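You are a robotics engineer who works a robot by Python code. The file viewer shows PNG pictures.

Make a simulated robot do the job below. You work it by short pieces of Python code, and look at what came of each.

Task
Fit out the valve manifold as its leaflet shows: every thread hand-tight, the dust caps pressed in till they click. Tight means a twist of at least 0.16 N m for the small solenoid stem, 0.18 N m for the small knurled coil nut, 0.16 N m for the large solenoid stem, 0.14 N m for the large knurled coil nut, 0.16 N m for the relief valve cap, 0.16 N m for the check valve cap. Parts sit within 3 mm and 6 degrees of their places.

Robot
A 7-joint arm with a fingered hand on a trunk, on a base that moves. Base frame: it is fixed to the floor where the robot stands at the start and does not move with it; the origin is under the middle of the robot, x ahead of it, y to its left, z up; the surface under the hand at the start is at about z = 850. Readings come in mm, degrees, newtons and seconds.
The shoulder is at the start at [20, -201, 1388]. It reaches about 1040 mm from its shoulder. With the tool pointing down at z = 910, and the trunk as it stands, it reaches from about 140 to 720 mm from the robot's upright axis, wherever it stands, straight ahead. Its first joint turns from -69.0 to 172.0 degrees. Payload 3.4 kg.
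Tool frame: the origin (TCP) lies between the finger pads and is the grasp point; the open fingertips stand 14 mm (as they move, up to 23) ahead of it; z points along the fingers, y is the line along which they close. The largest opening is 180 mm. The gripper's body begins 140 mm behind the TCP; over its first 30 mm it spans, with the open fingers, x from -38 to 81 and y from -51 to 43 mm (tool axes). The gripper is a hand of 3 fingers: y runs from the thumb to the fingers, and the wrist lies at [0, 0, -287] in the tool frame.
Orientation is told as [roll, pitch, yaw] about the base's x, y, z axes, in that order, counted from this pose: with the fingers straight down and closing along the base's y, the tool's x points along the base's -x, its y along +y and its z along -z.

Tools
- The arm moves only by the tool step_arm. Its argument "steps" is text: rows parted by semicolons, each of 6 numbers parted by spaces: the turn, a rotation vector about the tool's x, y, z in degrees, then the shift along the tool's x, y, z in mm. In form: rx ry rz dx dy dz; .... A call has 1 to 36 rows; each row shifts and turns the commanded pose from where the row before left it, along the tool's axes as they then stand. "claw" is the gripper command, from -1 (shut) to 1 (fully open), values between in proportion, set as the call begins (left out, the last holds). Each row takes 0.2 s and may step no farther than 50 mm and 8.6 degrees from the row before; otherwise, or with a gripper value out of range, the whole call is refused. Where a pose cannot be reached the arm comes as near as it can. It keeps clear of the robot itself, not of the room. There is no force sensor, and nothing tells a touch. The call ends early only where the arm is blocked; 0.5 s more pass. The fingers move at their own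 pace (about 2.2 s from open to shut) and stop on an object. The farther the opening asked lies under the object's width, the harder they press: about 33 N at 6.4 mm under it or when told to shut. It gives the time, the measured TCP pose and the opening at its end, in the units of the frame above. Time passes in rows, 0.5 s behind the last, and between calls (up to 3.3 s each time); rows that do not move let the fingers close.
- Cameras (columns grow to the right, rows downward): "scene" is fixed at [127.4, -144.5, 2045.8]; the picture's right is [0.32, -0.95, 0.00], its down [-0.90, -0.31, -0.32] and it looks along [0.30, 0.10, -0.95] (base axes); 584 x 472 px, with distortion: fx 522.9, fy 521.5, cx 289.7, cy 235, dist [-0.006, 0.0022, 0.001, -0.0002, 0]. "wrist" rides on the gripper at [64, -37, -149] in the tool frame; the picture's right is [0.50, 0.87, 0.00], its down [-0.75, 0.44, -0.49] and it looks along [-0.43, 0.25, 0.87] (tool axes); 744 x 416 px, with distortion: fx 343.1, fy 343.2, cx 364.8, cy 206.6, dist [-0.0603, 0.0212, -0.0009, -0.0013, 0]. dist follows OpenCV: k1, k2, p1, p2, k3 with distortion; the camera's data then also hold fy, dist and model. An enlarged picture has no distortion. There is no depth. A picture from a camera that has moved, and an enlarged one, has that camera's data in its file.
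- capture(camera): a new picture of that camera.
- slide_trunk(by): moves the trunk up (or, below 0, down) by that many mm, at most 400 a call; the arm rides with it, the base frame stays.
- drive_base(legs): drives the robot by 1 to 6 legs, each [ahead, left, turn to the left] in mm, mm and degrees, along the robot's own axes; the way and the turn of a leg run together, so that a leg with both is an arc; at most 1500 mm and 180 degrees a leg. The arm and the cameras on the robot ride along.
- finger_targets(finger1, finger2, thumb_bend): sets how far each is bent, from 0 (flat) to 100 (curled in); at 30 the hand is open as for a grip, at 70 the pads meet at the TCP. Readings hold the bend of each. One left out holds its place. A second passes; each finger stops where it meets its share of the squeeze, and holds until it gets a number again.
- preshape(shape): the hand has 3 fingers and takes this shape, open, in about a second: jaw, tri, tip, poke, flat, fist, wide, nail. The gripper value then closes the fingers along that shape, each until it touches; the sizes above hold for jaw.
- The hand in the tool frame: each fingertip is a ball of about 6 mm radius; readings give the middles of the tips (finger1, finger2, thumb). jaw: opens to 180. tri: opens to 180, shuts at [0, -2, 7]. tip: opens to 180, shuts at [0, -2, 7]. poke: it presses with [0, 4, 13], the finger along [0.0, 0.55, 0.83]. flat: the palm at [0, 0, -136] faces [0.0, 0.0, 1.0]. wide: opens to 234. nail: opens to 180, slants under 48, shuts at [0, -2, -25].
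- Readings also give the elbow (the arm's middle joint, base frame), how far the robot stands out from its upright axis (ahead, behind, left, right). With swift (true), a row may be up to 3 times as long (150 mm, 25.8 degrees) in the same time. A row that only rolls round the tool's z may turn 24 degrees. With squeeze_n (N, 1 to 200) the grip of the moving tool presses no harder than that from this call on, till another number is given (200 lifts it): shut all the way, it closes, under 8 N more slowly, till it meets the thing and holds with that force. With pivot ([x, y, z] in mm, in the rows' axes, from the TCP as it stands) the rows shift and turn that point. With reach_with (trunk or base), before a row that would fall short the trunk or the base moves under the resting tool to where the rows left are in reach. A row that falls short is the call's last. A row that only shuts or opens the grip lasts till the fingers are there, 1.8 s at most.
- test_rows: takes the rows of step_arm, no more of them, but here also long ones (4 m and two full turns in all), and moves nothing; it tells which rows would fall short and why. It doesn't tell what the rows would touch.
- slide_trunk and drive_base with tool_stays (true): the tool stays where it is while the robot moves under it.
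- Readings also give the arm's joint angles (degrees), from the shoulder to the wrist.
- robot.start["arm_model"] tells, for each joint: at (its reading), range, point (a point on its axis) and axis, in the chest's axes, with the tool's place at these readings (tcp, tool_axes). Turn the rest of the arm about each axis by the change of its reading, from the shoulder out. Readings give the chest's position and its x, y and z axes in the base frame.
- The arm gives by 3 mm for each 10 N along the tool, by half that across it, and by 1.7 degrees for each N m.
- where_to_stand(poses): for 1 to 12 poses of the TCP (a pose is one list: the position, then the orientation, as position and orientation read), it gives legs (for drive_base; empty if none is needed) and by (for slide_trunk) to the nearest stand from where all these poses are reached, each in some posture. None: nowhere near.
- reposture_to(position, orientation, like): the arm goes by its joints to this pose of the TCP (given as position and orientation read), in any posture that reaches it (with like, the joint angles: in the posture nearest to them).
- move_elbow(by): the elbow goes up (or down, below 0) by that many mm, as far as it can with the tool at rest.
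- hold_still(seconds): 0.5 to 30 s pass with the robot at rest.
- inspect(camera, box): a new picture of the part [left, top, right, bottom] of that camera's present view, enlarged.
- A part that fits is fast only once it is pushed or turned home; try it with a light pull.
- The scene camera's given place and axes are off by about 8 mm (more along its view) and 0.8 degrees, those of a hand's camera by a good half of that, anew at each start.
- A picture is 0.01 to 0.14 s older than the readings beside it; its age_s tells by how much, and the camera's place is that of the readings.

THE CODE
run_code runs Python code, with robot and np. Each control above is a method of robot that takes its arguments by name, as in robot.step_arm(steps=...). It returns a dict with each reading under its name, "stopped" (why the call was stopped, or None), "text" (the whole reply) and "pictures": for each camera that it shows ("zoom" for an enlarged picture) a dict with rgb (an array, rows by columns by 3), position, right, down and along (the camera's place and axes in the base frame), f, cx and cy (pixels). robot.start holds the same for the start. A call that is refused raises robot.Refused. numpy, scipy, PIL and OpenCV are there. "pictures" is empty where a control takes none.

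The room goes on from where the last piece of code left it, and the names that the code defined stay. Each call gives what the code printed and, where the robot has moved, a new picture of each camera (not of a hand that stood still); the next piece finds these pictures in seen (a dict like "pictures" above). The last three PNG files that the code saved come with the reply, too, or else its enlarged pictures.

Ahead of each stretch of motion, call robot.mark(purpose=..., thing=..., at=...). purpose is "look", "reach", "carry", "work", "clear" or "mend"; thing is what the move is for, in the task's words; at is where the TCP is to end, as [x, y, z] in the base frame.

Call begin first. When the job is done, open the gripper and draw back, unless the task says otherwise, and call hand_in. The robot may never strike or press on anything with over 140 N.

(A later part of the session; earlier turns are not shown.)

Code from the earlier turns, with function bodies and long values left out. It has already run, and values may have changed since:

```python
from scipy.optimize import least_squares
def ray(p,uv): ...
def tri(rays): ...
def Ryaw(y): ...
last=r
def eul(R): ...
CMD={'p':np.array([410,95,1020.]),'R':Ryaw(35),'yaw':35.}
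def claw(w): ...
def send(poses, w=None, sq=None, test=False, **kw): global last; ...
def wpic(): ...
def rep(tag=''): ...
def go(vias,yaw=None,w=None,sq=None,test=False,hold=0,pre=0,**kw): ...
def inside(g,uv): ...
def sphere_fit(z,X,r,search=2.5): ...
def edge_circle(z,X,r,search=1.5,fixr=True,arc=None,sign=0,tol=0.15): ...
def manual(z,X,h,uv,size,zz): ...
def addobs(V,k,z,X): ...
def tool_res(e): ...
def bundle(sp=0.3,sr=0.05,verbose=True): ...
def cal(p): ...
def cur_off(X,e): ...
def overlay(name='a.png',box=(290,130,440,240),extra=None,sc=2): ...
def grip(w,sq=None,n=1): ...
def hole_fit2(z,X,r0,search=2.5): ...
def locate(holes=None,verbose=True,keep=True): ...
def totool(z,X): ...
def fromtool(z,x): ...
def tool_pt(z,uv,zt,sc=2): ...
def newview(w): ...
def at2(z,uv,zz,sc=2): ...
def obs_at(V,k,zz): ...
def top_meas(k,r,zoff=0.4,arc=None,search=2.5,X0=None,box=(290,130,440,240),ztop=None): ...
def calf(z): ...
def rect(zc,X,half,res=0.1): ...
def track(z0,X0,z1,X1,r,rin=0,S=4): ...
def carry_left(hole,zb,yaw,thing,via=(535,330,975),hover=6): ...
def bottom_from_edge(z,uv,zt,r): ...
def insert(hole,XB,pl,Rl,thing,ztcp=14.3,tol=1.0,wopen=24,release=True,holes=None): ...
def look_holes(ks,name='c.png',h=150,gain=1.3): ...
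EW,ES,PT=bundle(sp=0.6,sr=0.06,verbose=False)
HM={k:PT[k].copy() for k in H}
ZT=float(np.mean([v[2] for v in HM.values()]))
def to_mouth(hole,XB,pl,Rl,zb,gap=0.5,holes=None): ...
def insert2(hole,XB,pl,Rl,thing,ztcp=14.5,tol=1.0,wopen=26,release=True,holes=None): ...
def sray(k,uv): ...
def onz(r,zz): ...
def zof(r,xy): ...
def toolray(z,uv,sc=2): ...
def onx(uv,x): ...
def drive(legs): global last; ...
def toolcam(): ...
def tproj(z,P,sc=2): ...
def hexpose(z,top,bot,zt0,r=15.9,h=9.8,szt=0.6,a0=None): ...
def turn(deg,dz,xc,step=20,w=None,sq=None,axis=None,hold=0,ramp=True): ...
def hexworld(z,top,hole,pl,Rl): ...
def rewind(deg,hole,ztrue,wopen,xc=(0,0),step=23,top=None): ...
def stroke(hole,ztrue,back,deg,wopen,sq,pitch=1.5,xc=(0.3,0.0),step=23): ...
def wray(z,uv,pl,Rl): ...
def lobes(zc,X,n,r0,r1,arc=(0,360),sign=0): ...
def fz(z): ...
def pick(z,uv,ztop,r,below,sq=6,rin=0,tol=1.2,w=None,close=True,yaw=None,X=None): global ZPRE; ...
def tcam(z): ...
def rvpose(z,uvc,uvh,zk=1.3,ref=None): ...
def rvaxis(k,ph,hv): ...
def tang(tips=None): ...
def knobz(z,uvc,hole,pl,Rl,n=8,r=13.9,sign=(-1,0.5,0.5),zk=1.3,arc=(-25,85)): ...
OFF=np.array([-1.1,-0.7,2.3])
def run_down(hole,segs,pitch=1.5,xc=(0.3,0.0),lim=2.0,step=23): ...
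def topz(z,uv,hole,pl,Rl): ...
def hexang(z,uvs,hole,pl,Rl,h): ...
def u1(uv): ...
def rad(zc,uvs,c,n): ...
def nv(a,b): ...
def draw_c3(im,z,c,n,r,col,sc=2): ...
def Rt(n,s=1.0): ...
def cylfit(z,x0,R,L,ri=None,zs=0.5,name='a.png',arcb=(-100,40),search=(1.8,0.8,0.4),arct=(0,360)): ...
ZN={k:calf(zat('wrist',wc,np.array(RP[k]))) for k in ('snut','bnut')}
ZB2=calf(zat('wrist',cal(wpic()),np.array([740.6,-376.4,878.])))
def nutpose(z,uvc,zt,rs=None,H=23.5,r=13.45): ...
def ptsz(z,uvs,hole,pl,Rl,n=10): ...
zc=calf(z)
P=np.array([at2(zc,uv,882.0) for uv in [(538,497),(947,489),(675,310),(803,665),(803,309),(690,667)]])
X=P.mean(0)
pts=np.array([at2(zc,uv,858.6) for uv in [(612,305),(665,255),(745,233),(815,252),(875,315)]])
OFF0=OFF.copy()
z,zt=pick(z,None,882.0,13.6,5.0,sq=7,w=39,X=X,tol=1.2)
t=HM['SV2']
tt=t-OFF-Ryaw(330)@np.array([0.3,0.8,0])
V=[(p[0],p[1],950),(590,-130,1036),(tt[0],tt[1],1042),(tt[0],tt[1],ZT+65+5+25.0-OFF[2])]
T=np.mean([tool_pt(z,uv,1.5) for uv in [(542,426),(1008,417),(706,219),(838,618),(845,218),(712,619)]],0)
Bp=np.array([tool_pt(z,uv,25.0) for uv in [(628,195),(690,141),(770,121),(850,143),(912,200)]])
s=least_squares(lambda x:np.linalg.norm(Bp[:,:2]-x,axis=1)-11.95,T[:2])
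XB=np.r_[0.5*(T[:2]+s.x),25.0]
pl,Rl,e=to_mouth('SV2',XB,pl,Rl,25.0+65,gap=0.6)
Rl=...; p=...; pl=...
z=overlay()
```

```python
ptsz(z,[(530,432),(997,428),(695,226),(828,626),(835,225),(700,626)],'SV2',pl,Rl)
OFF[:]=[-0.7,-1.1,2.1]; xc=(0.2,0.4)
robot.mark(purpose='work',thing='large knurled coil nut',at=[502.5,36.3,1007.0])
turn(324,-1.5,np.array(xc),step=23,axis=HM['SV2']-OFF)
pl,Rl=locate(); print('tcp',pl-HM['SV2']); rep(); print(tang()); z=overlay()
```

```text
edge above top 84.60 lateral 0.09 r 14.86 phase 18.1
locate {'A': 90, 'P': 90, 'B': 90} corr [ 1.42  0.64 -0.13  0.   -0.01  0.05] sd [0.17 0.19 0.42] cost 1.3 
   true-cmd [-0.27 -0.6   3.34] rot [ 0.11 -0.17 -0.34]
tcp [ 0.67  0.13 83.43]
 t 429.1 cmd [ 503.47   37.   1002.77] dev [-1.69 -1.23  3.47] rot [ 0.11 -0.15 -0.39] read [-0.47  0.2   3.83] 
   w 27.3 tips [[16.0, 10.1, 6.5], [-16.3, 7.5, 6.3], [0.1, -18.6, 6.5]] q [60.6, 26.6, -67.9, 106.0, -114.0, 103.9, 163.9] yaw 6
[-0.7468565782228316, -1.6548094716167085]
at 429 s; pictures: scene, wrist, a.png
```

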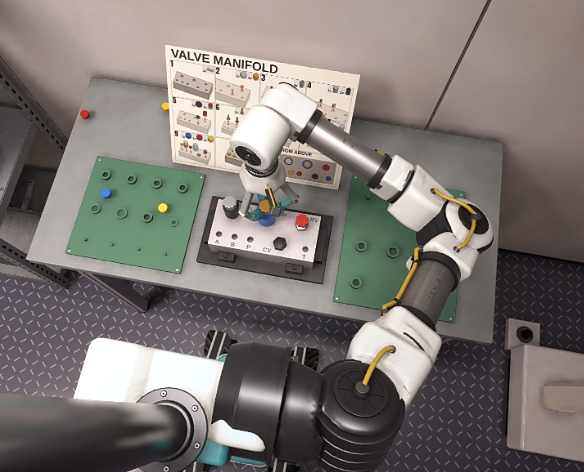

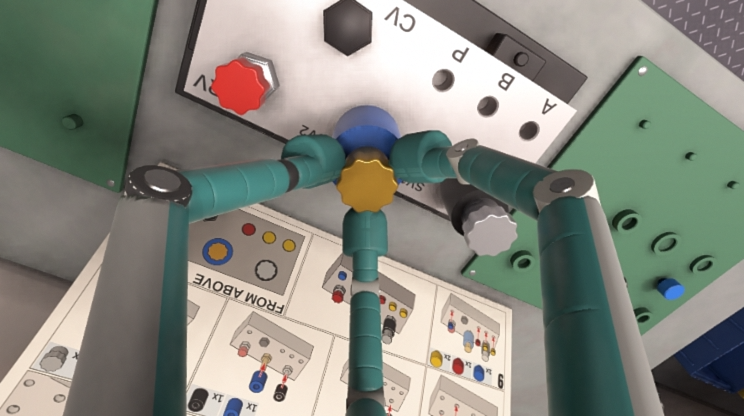

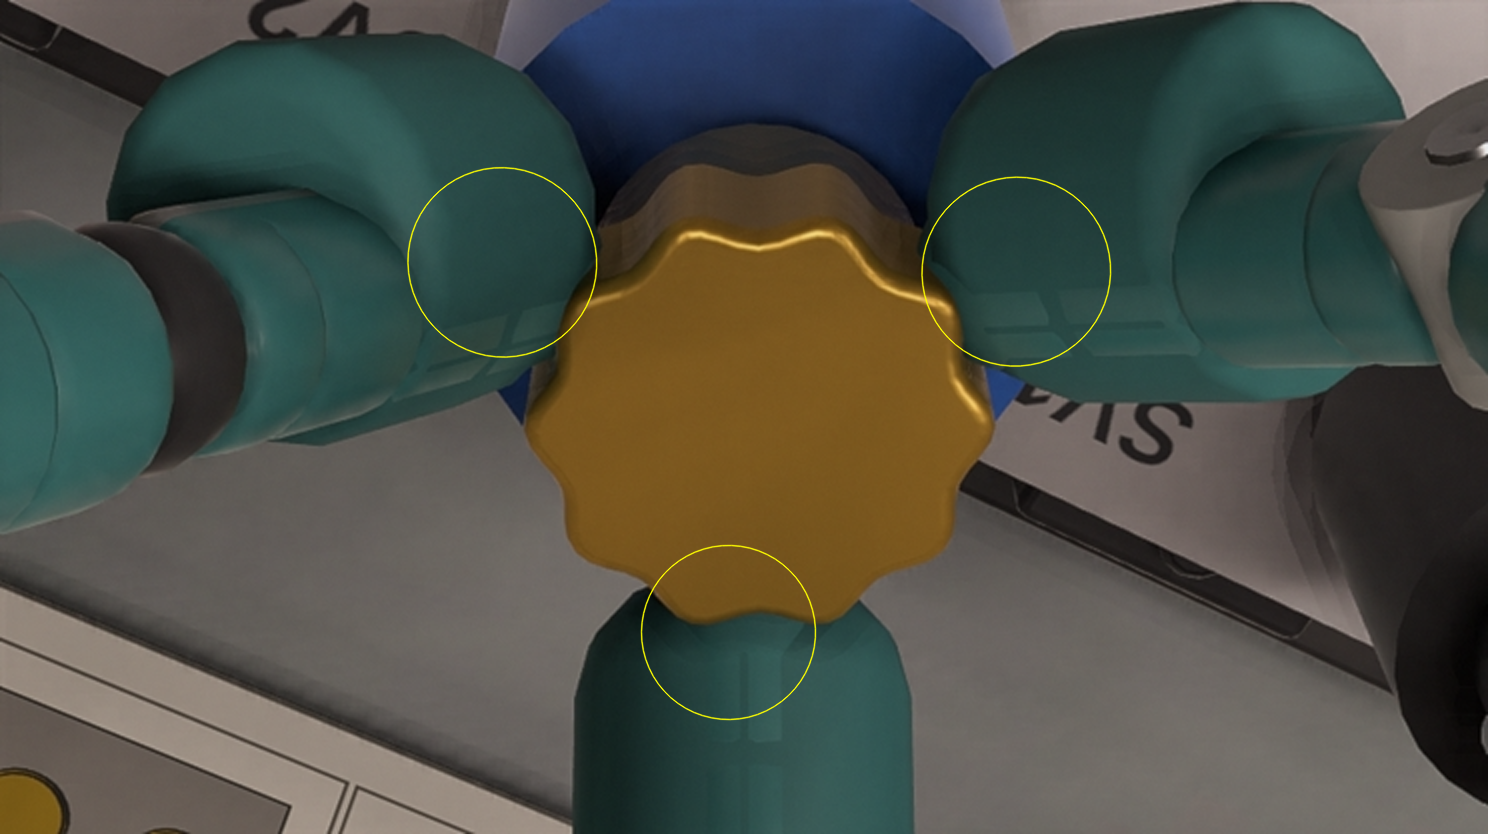

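```python
h=ptsz(z,[(525,429),(994,425),(690,223),(824,624),(832,222),(696,624)],'SV2',pl,Rl); print('left deg',(h-79.6)/1.5*360)
rewind(324,'SV2',h+2.2,38,xc=xc); grip(0,11); print(tang())
hit=run_down('SV2',[324],xc=xc,lim=1.8)
pl,Rl=locate(); print('tcp',pl-HM['SV2']); rep(); z=overlay()
```

```text
edge above top 83.30 lateral 0.12 r 14.80 phase 18.0
left deg 887.9999999818187
[0.3727586640478293, -1.1253866082107136]
turned 324 yaw 6 tang [ 0.16 -1.21] w 27.6 tipz [5.7, 5.6, 6.5] yawerr -0.08
locate {'A': 90, 'P': 90, 'B': 90} corr [ 0.25 -0.18  0.15  0.   -0.    0.05] sd [0.16 0.18 0.42] cost 0.2 
   true-cmd [-0.15 -1.2   1.88] rot [ 0.22 -0.09 -0.03]
tcp [ 0.79 -0.48 83.93]
 t 438.7 cmd [ 503.47   37.   1004.73] dev [-0.4  -1.02  1.73] rot [ 0.22 -0.09 -0.07] read [ 0.03 -1.7   3.07] 
   w 27.6 tips [[17.3, 9.8, 5.7], [-16.1, 7.9, 5.6], [0.5, -17.9, 6.5]] q [61.0, 27.0, -68.2, 106.4, -113.5, 103.6, 163.9] yaw 6
at 439 s; pictures: scene, wrist, a.png
```

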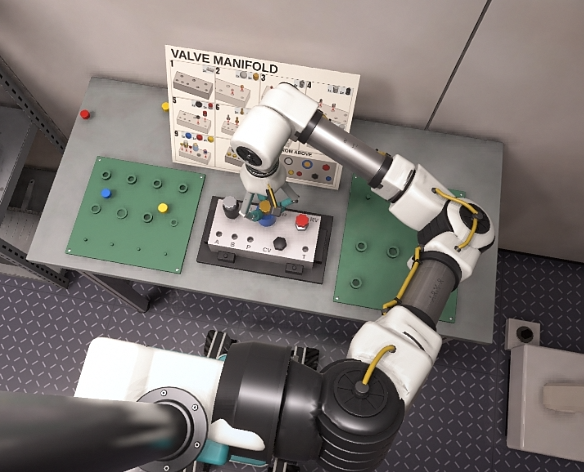

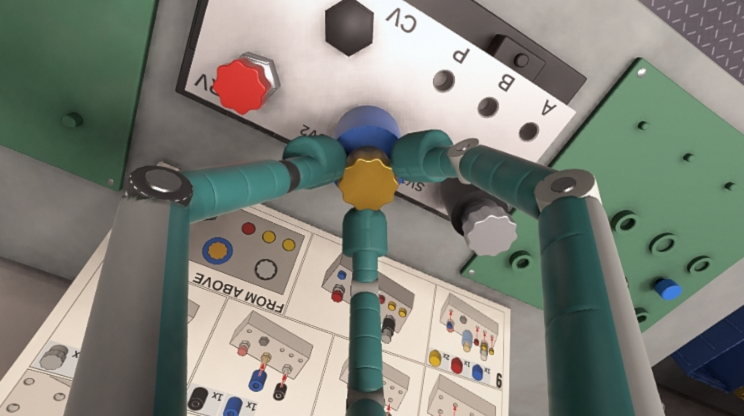

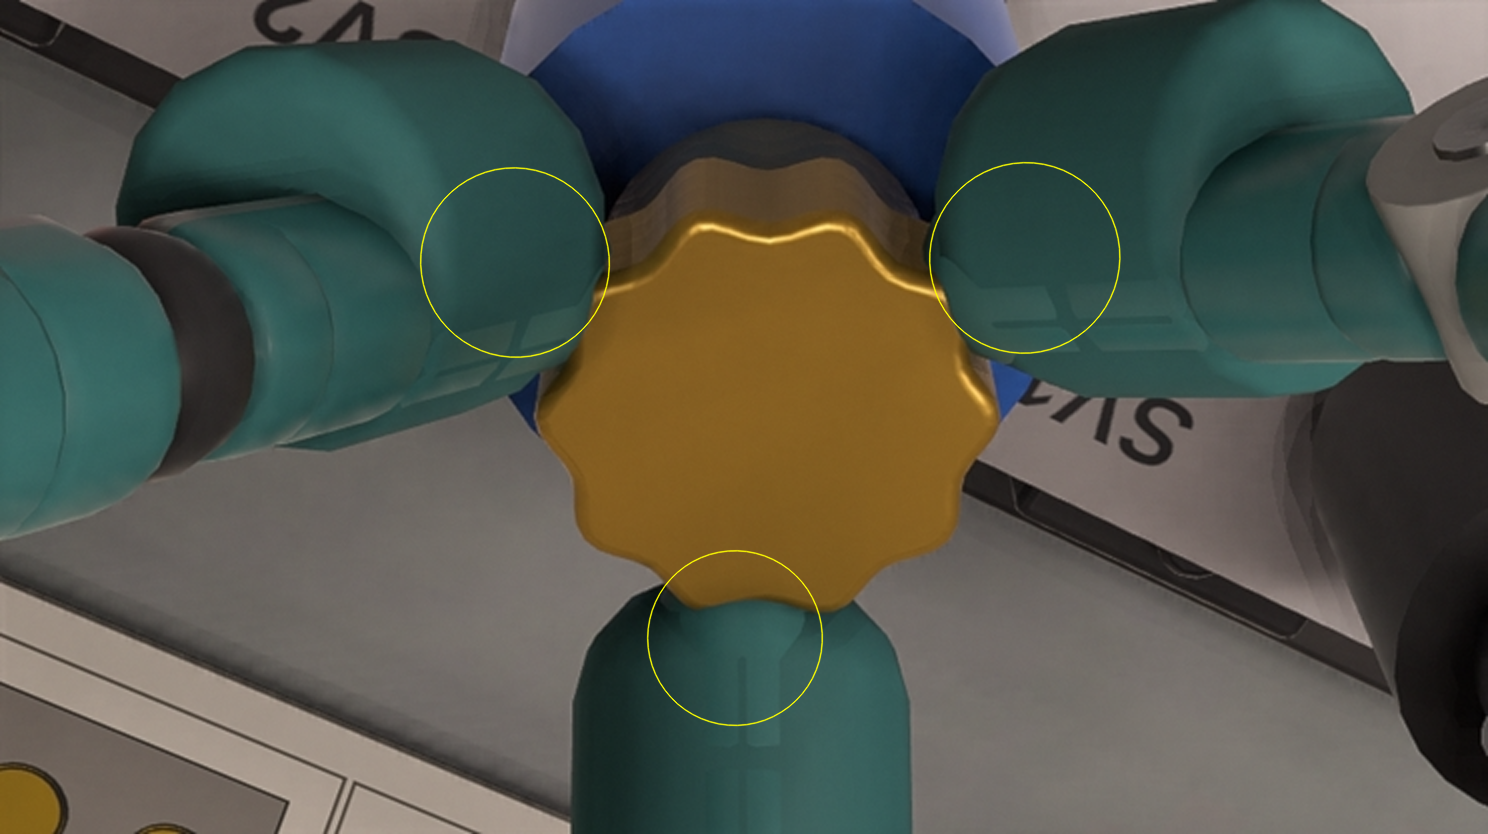

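```python
h=ptsz(z,[(537,418),(1000,415),(702,215),(830,612),(842,214),(704,612)],'SV2',pl,Rl)
rewind(324,'SV2',h+1.8,38,xc=xc); grip(0,13); print(tang())
hit=run_down('SV2',[278,46],xc=xc,lim=1.9)
if not hit:
    rewind(324,'SV2',h+0.3,38,xc=xc); grip(0,24); print(tang())
    hit=run_down('SV2',[85]+[23]*8,xc=xc,lim=1.9,pitch=1.2)
pl,Rl=locate(); print('tcp',pl-HM['SV2']); rep(); z=overlay()
```

```text
edge above top 81.80 lateral 0.16 r 14.79 phase 18.0
[-0.4334591186012755, 0.4906387955737239]
turned 278 yaw 52 tang [-0.43 -0.64] w 26.2 tipz [7.1, 6.6, 6.6] yawerr -0.47
turned 46 yaw 6 tang [-0.43 -0.64] w 26.2 tipz [7.1, 6.6, 6.6] yawerr -0.14
[-0.7236514974659451, 0.5710235533030623]
turned 85 yaw 245 tang [-0.22  0.57] w 28.3 tipz [6.2, 6.0, 6.4] yawerr -0.15
turned 23 yaw 222 tang [-1.    0.57] w 28.3 tipz [6.5, 6.0, 6.4] yawerr -0.51
turned 23 yaw 199 tang [-0.09  0.57] w 28.3 tipz [6.1, 6.0, 6.4] yawerr -0.39
turned 23 yaw 176 tang [3.73 3.36] w 28.3 tipz [7.0, 5.3, 6.4] yawerr 0.03
locate {'T': 83} corr [ 0.49 -1.28  0.29 -0.02 -0.    0.01] sd [0.48 0.62 0.95] cost 0.8 
   true-cmd [-3.2  -2.29  0.88] rot [-0.04  0.12  0.04]
tcp [-2.67 -0.78 80.36]
 t 458.9 cmd [ 503.06   37.79 1002.17] dev [-3.68 -1.01  0.58] rot [-0.02  0.12  0.03] read [-2.76 -2.69  1.23] 
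   w 28.3 tips [[18.2, 6.2, 7.0], [-9.9, 9.6, 5.3], [0.1, -18.0, 6.4]] q [74.7, 28.7, -85.6, 105.5, -104.0, 90.8, -1.5] yaw 176
at 459 s; pictures: scene, wrist, a.png
```

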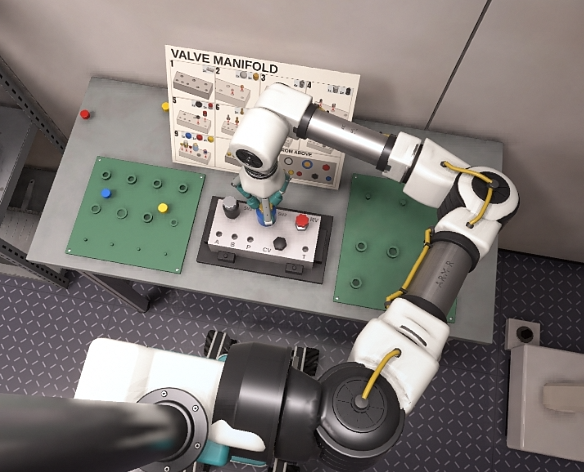

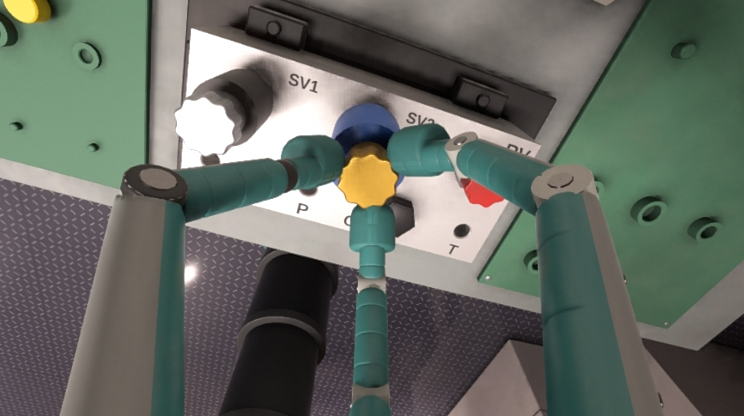

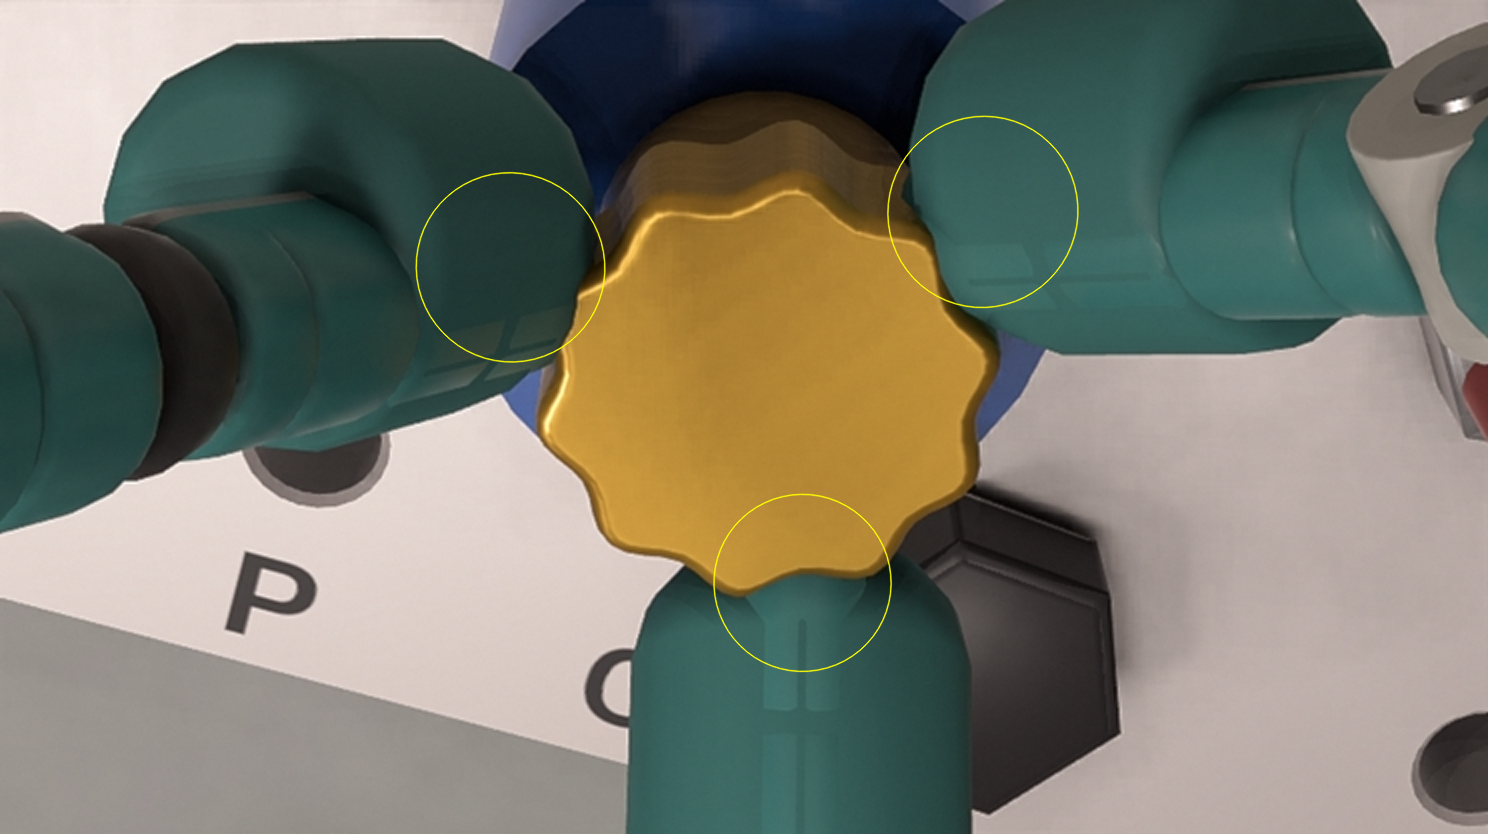

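```python
ptsz(z,[(798,176),(738,596),(537,430),(999,353)],'SV2',pl,Rl)
hit=run_down('SV2',[20],xc=xc,pitch=0)
pl,Rl=locate(); print('tcp',pl-HM['SV2']); rep(); z=overlay(); YT=eul(Rl)[2]; WT=wpic(); LT=dict(last)
```

```text
edge above top 79.30 lateral 0.33 r 14.81 phase 18.8
turned 20 yaw 156 tang [7.64 7.96] w 27.3 tipz [6.0, 6.0, 6.4] yawerr 0.06
locate {'P': 90, 'B': 90, 'T': 57} corr [-0.22  0.6   0.44  0.04  0.01  0.07] sd [0.19 0.21 0.22] cost 0.7 
   true-cmd [-2.21 -1.5   0.76] rot [ 0.09 -0.08  0.13]
tcp [-1.53  0.04 80.25]
 t 459.7 cmd [ 503.21   37.82 1002.17] dev [-1.98 -2.11  0.31] rot [ 0.05 -0.09  0.06] read [-1.71 -0.22  1.63] 
   w 27.3 tips [[18.4, 1.8, 6.0], [-9.2, 14.5, 6.0], [0.1, -18.0, 6.4]] q [73.4, 28.6, -84.0, 105.5, -105.0, 91.9, 18.1] yaw 156
at 460 s; pictures: scene, wrist, a.png
```

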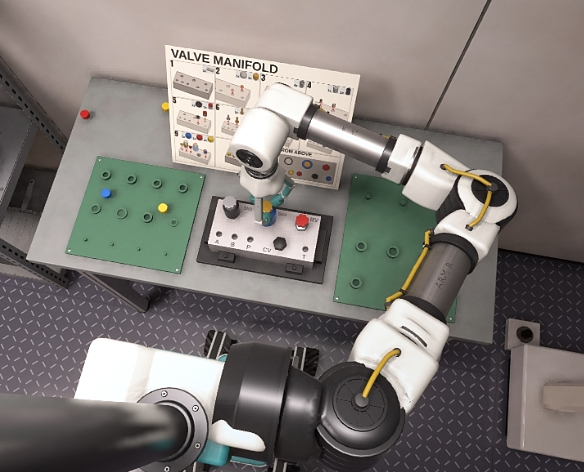

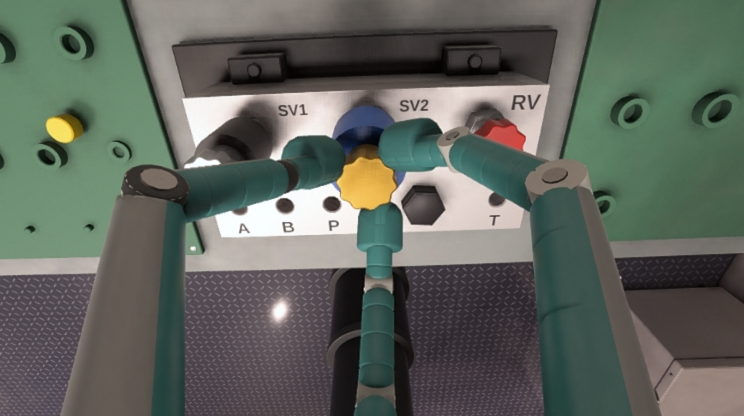

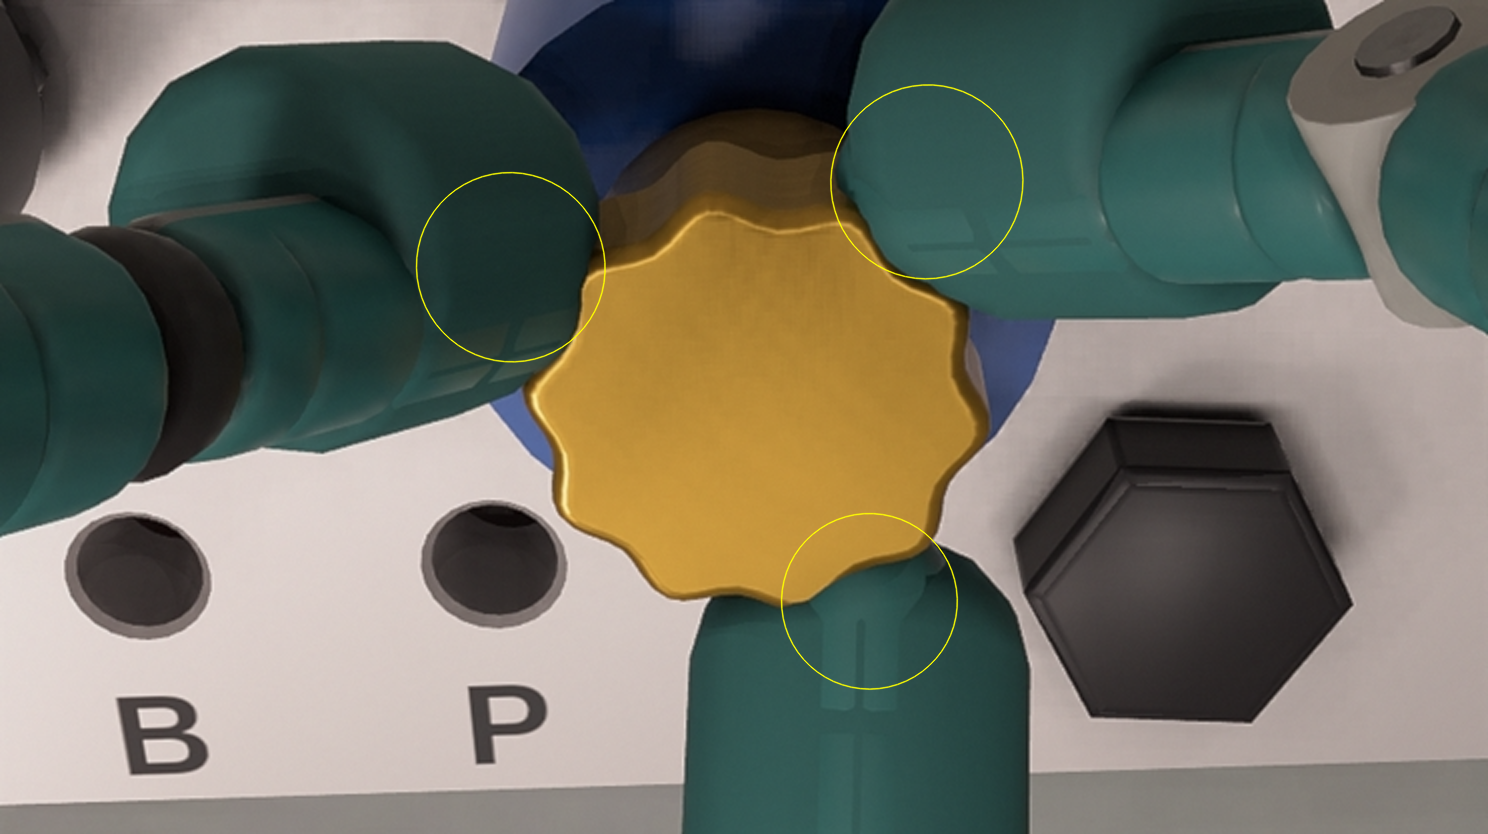

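```python
ptsz(z,[(712,197),(800,605),(524,395),(990,428)],'SV2',pl,Rl)
robot.mark(purpose='clear',thing='large knurled coil nut',at=[502.5,36.3,1003.0])
grip(42); pl,Rl=locate(); sb=YT-eul(Rl)[2]; print('spring-back',sb, LT['orientation'],last['orientation'],LT['joint angles'],last['joint angles']); rep(); z=overlay()
```

```text
edge above top 79.10 lateral 0.06 r 14.72 phase 18.6
locate {'A': 74, 'P': 90, 'B': 90, 'T': 88} corr [ 0.16 -0.33 -0.22 -0.01 -0.   -0.  ] sd [0.16 0.17 0.14] cost 0.2 
   true-cmd [-0.48 -0.13  2.1 ] rot [ 0.23 -0.3  -0.03]
spring-back 0.1659195299015721 [-0.1, 0.1, 156.1] [-0.3, 0.2, 155.9] [73.4, 28.6, -84.0, 105.5, -105.0, 91.9, 18.1] [73.5, 28.7, -83.9, 105.5, -105.0, 91.8, 18.1]
 t 461.0 cmd [ 503.21   37.82 1002.17] dev [-0.64  0.2   2.32] rot [ 0.23 -0.3  -0.03] read [0.29 0.48 2.53] 
   w 41.9 tips [[23.8, 13.2, 8.2], [-24.6, 15.1, 7.2], [-0.5, -27.5, 7.4]] q [73.5, 28.7, -83.9, 105.5, -105.0, 91.8, 18.1] yaw 156
at 461 s; pictures: scene, wrist, a.png
```

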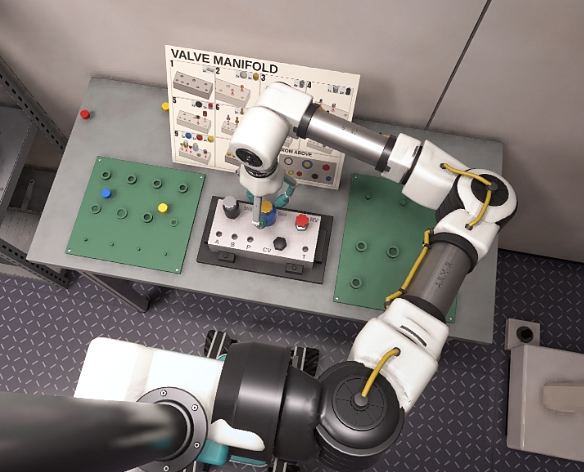

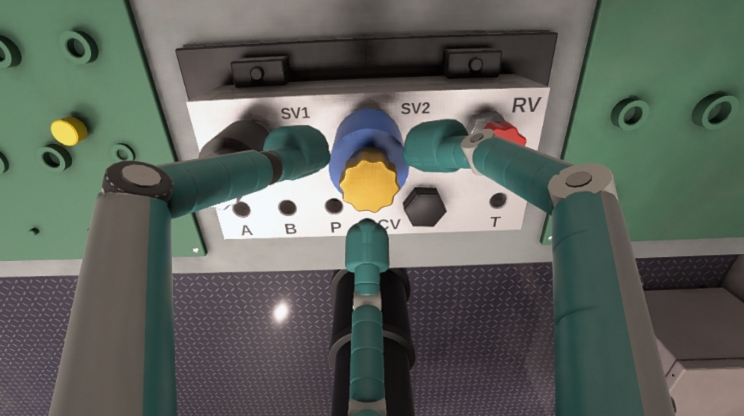

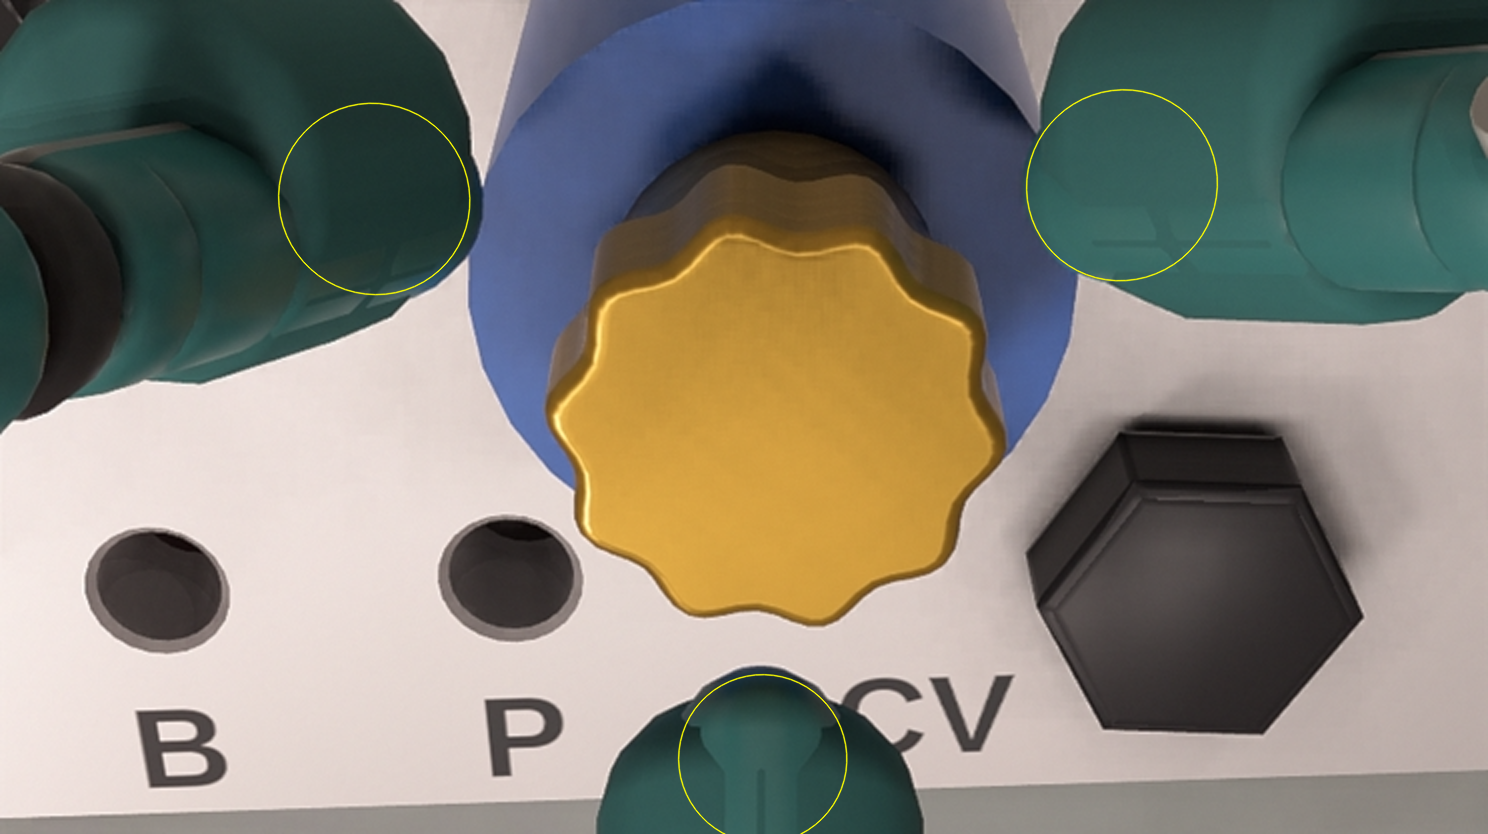

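```python
ptsz(z,[(730,217),(817,626),(545,417),(1006,449)],'SV2',pl,Rl)
robot.mark(purpose='work',thing='large knurled coil nut',at=[502.5,36.3,1003.0])
send([(CMD['p']+[-0.3,-1.0,0],Ryaw(161))]); CMD['yaw']=161
grip(0,28); print(tang(),last['fingertips']); pl,Rl=locate(); z=overlay(name='b.png')
hit=run_down('SV2',[23],xc=(0,0),pitch=0)
pl,Rl=locate(); print('tcp',pl-HM['SV2']); rep(); z=overlay(); YT=eul(Rl)[2]; WT=wpic(); LT=dict(last)
```

```text
edge above top 79.65 lateral 0.04 r 14.82 phase 18.5
[-0.513843876330613, 0.007626093681505353] [[15.6, 9.6, 6.9], [-15.4, 8.9, 6.6], [-0.4, -16.3, 6.5]]
locate {'P': 90, 'B': 55, 'T': 88} corr [ 0.53 -0.99 -1.22  0.03 -0.01  0.1 ] sd [0.19 0.21 0.21] cost 1.7 
   true-cmd [-0.47  0.05  0.41] rot [ 0.29 -0.12 -0.07]
turned 23 yaw 138 tang [8.15 7.4 ] w 25.2 tipz [6.8, 5.3, 5.7] yawerr 0.42
locate {'A': 90, 'B': 90} corr [-0.1  -0.75  0.77  0.01  0.01  0.01] sd [0.4  0.27 0.64] cost 0.7 
   true-cmd [-2.52  2.58 -0.05] rot [ 0.31 -0.09  0.43]
tcp [-1.98  3.4  79.44]
 t 463.9 cmd [ 503.07   37.1  1002.17] dev [-2.42  3.33 -0.81] rot [ 0.29 -0.1   0.42] read [-1.67  3.5   0.93] 
   w 25.2 tips [[21.5, 3.0, 6.8], [-9.1, 13.8, 5.3], [0.2, -16.0, 5.7]] q [71.9, 28.8, -82.4, 105.6, -105.9, 92.7, 35.3] yaw 138
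at 464 s; pictures: scene, wrist, b.png, a.png
```

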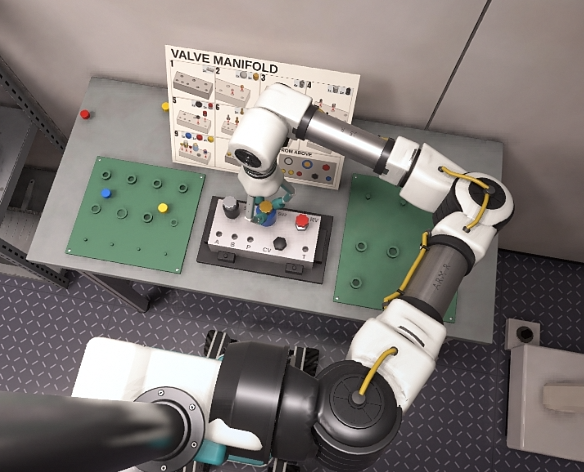

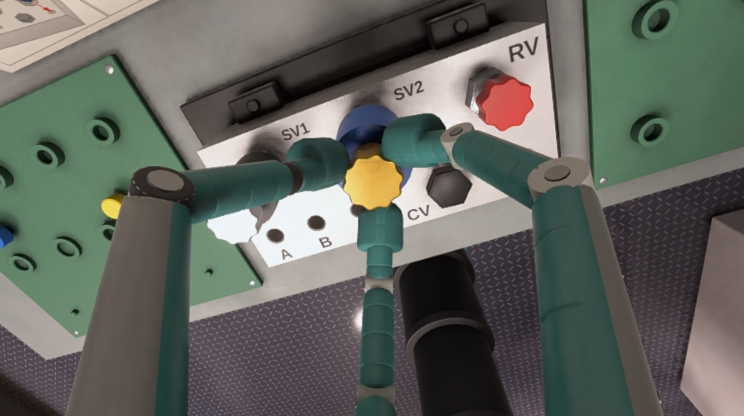

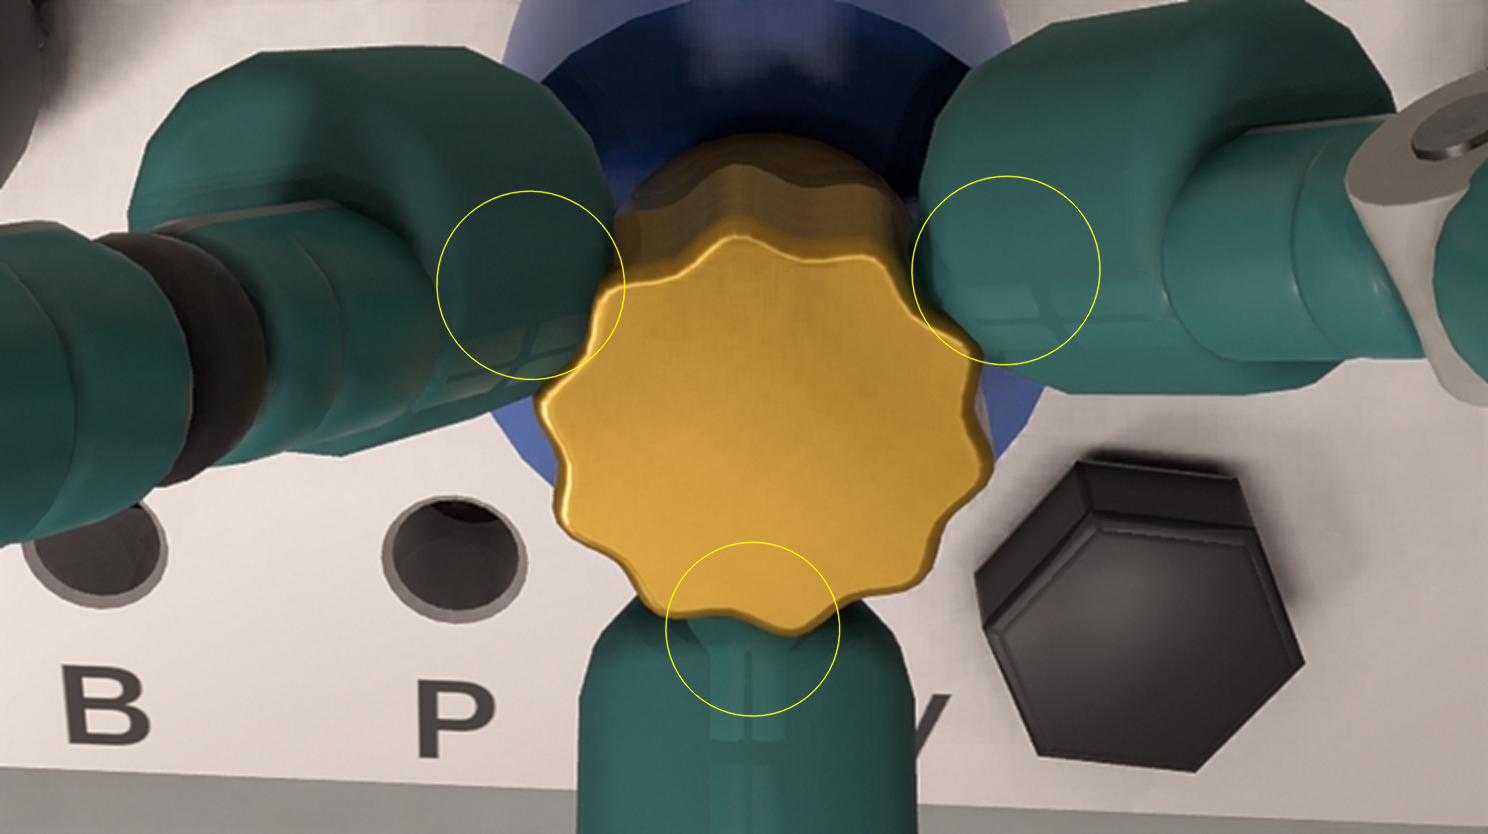

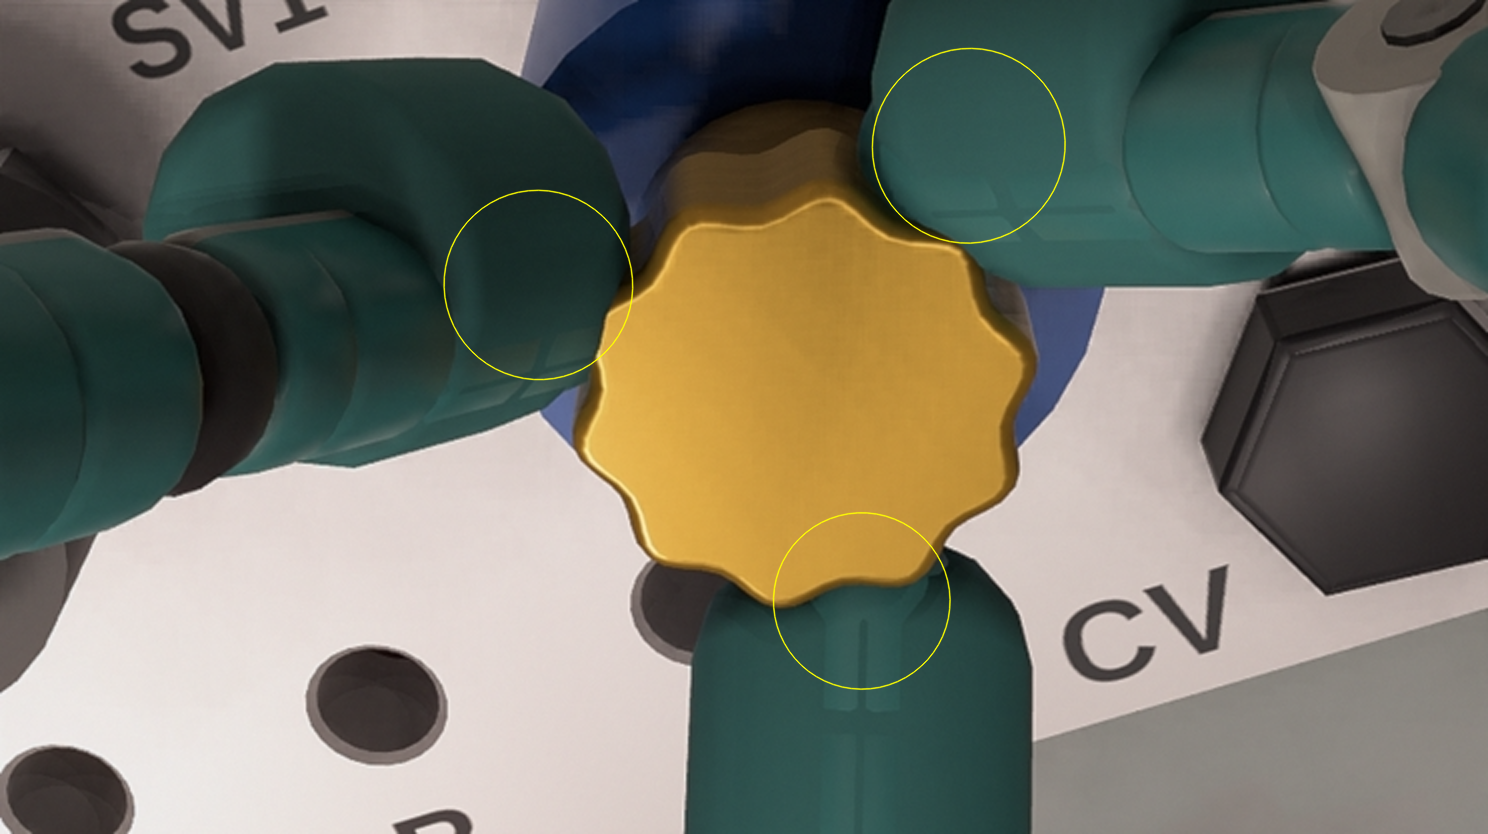

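```python
ptsz(z,[(828,184),(780,607),(573,447),(1038,362)],'SV2',pl,Rl)
robot.mark(purpose='clear',thing='large knurled coil nut',at=[502.5,36.3,1003.0])
grip(42); pl,Rl=locate(); sb=YT-eul(Rl)[2]; print('spring-back',sb, LT['orientation'],last['orientation'],LT['joint angles'],last['joint angles']); rep(); z=overlay()
print(last['text']); print(PT)
```

```text
edge above top 79.75 lateral 0.16 r 14.80 phase 18.7
locate {'A': 90, 'B': 90} corr [-0.93  0.08 -0.12 -0.01  0.01  0.01] sd [0.39 0.26 0.59] cost 0.5 
   true-cmd [-0.2  -0.61  1.61] rot [ 0.23 -0.04 -0.21]
spring-back 0.6414319542449505 [-0.4, 0.0, 138.4] [-0.3, 0.0, 137.9] [71.9, 28.8, -82.4, 105.6, -105.9, 92.7, 35.3] [72.0, 28.9, -82.3, 105.5, -105.8, 92.9, 35.6]
 t 465.4 cmd [ 503.07   37.1  1002.17] dev [ 0.73 -0.69  1.74] rot [ 0.24 -0.05 -0.23] read [ 0.13 -0.6   2.43] 
   w 43.6 tips [[24.8, 12.4, 6.8], [-24.2, 13.7, 7.1], [-0.1, -26.9, 6.5]] q [72.0, 28.9, -82.3, 105.5, -105.8, 92.9, 35.6] yaw 138
clock: 465.4
position: [503.2, 36.5, 1004.6]
orientation: [-0.3, 0.0, 137.9]
gripper_width: 43.6
shape: jaw
bend: [61.0, 61.0, 60.0]
fingertips: [[24.8, 12.4, 6.8], [-24.2, 13.7, 7.1], [-0.1, -26.9, 6.5]]
joint angles: [72.0, 28.9, -82.3, 105.5, -105.8, 92.9, 35.6]
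elbow: [494.9, -315.2, 1283.4]
joints allow a turn about the tool's z of: [140.0, -210.0]
trunk travel left (down, up): [-494.0, 48.0]
robot x, y, heading: [89.9, -13.2, 8.3]
stands out: [526.0, 281.0, 262.0, 431.0]
chest position: [93.8, -18.5, 1388.0]
chest axes: [[0.9896, 0.1438, -0.0044], [-0.1438, 0.9896, 0.0031], [0.0047, -0.0024, 1.0]]
{'A': array([434.47, 127.37, 922.68]), 'B': array([439.71,  91.72, 922.68]), 'CV': array([454.95, -11.19, 922.68]), 'P': array([444.99,  56.1 , 922.68]), 'RV': array([514.21, -42.86, 922.68]), 'SV1': array([490.82, 115.46, 922.68]), 'SV2': array([502.53,  36.28, 922.68]), 'T': array([463.41, -68.56, 922.68]), 'ball': array([339.6 , 302.26, 865.75]), 'bluecap': array([457.18, 435.14, 878.  ]), 'bspool': array([531.4 , 315.29, 880.76]), 'poppet': array([623.13, 421.72, 869.08]), 'redcap': array([643.26, 585.72, 870.19]), 'spr1': array([610.62, 453.46, 867.45]), 'spr2': array([600.08, 371.55, 867.88]), 'spr3': array([497.1 , 243.53, 875.83]), 'spr4': array([354.63, 254.21, 875.87]), 'sspool': array([347.56, 156.8 , 872.34]), 'ycap1': array([465.95, 289.91, 877.83]), 'ycap2': array([731.05, 396.41, 869.02])}
at 465 s; pictures: scene, wrist, a.png
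```

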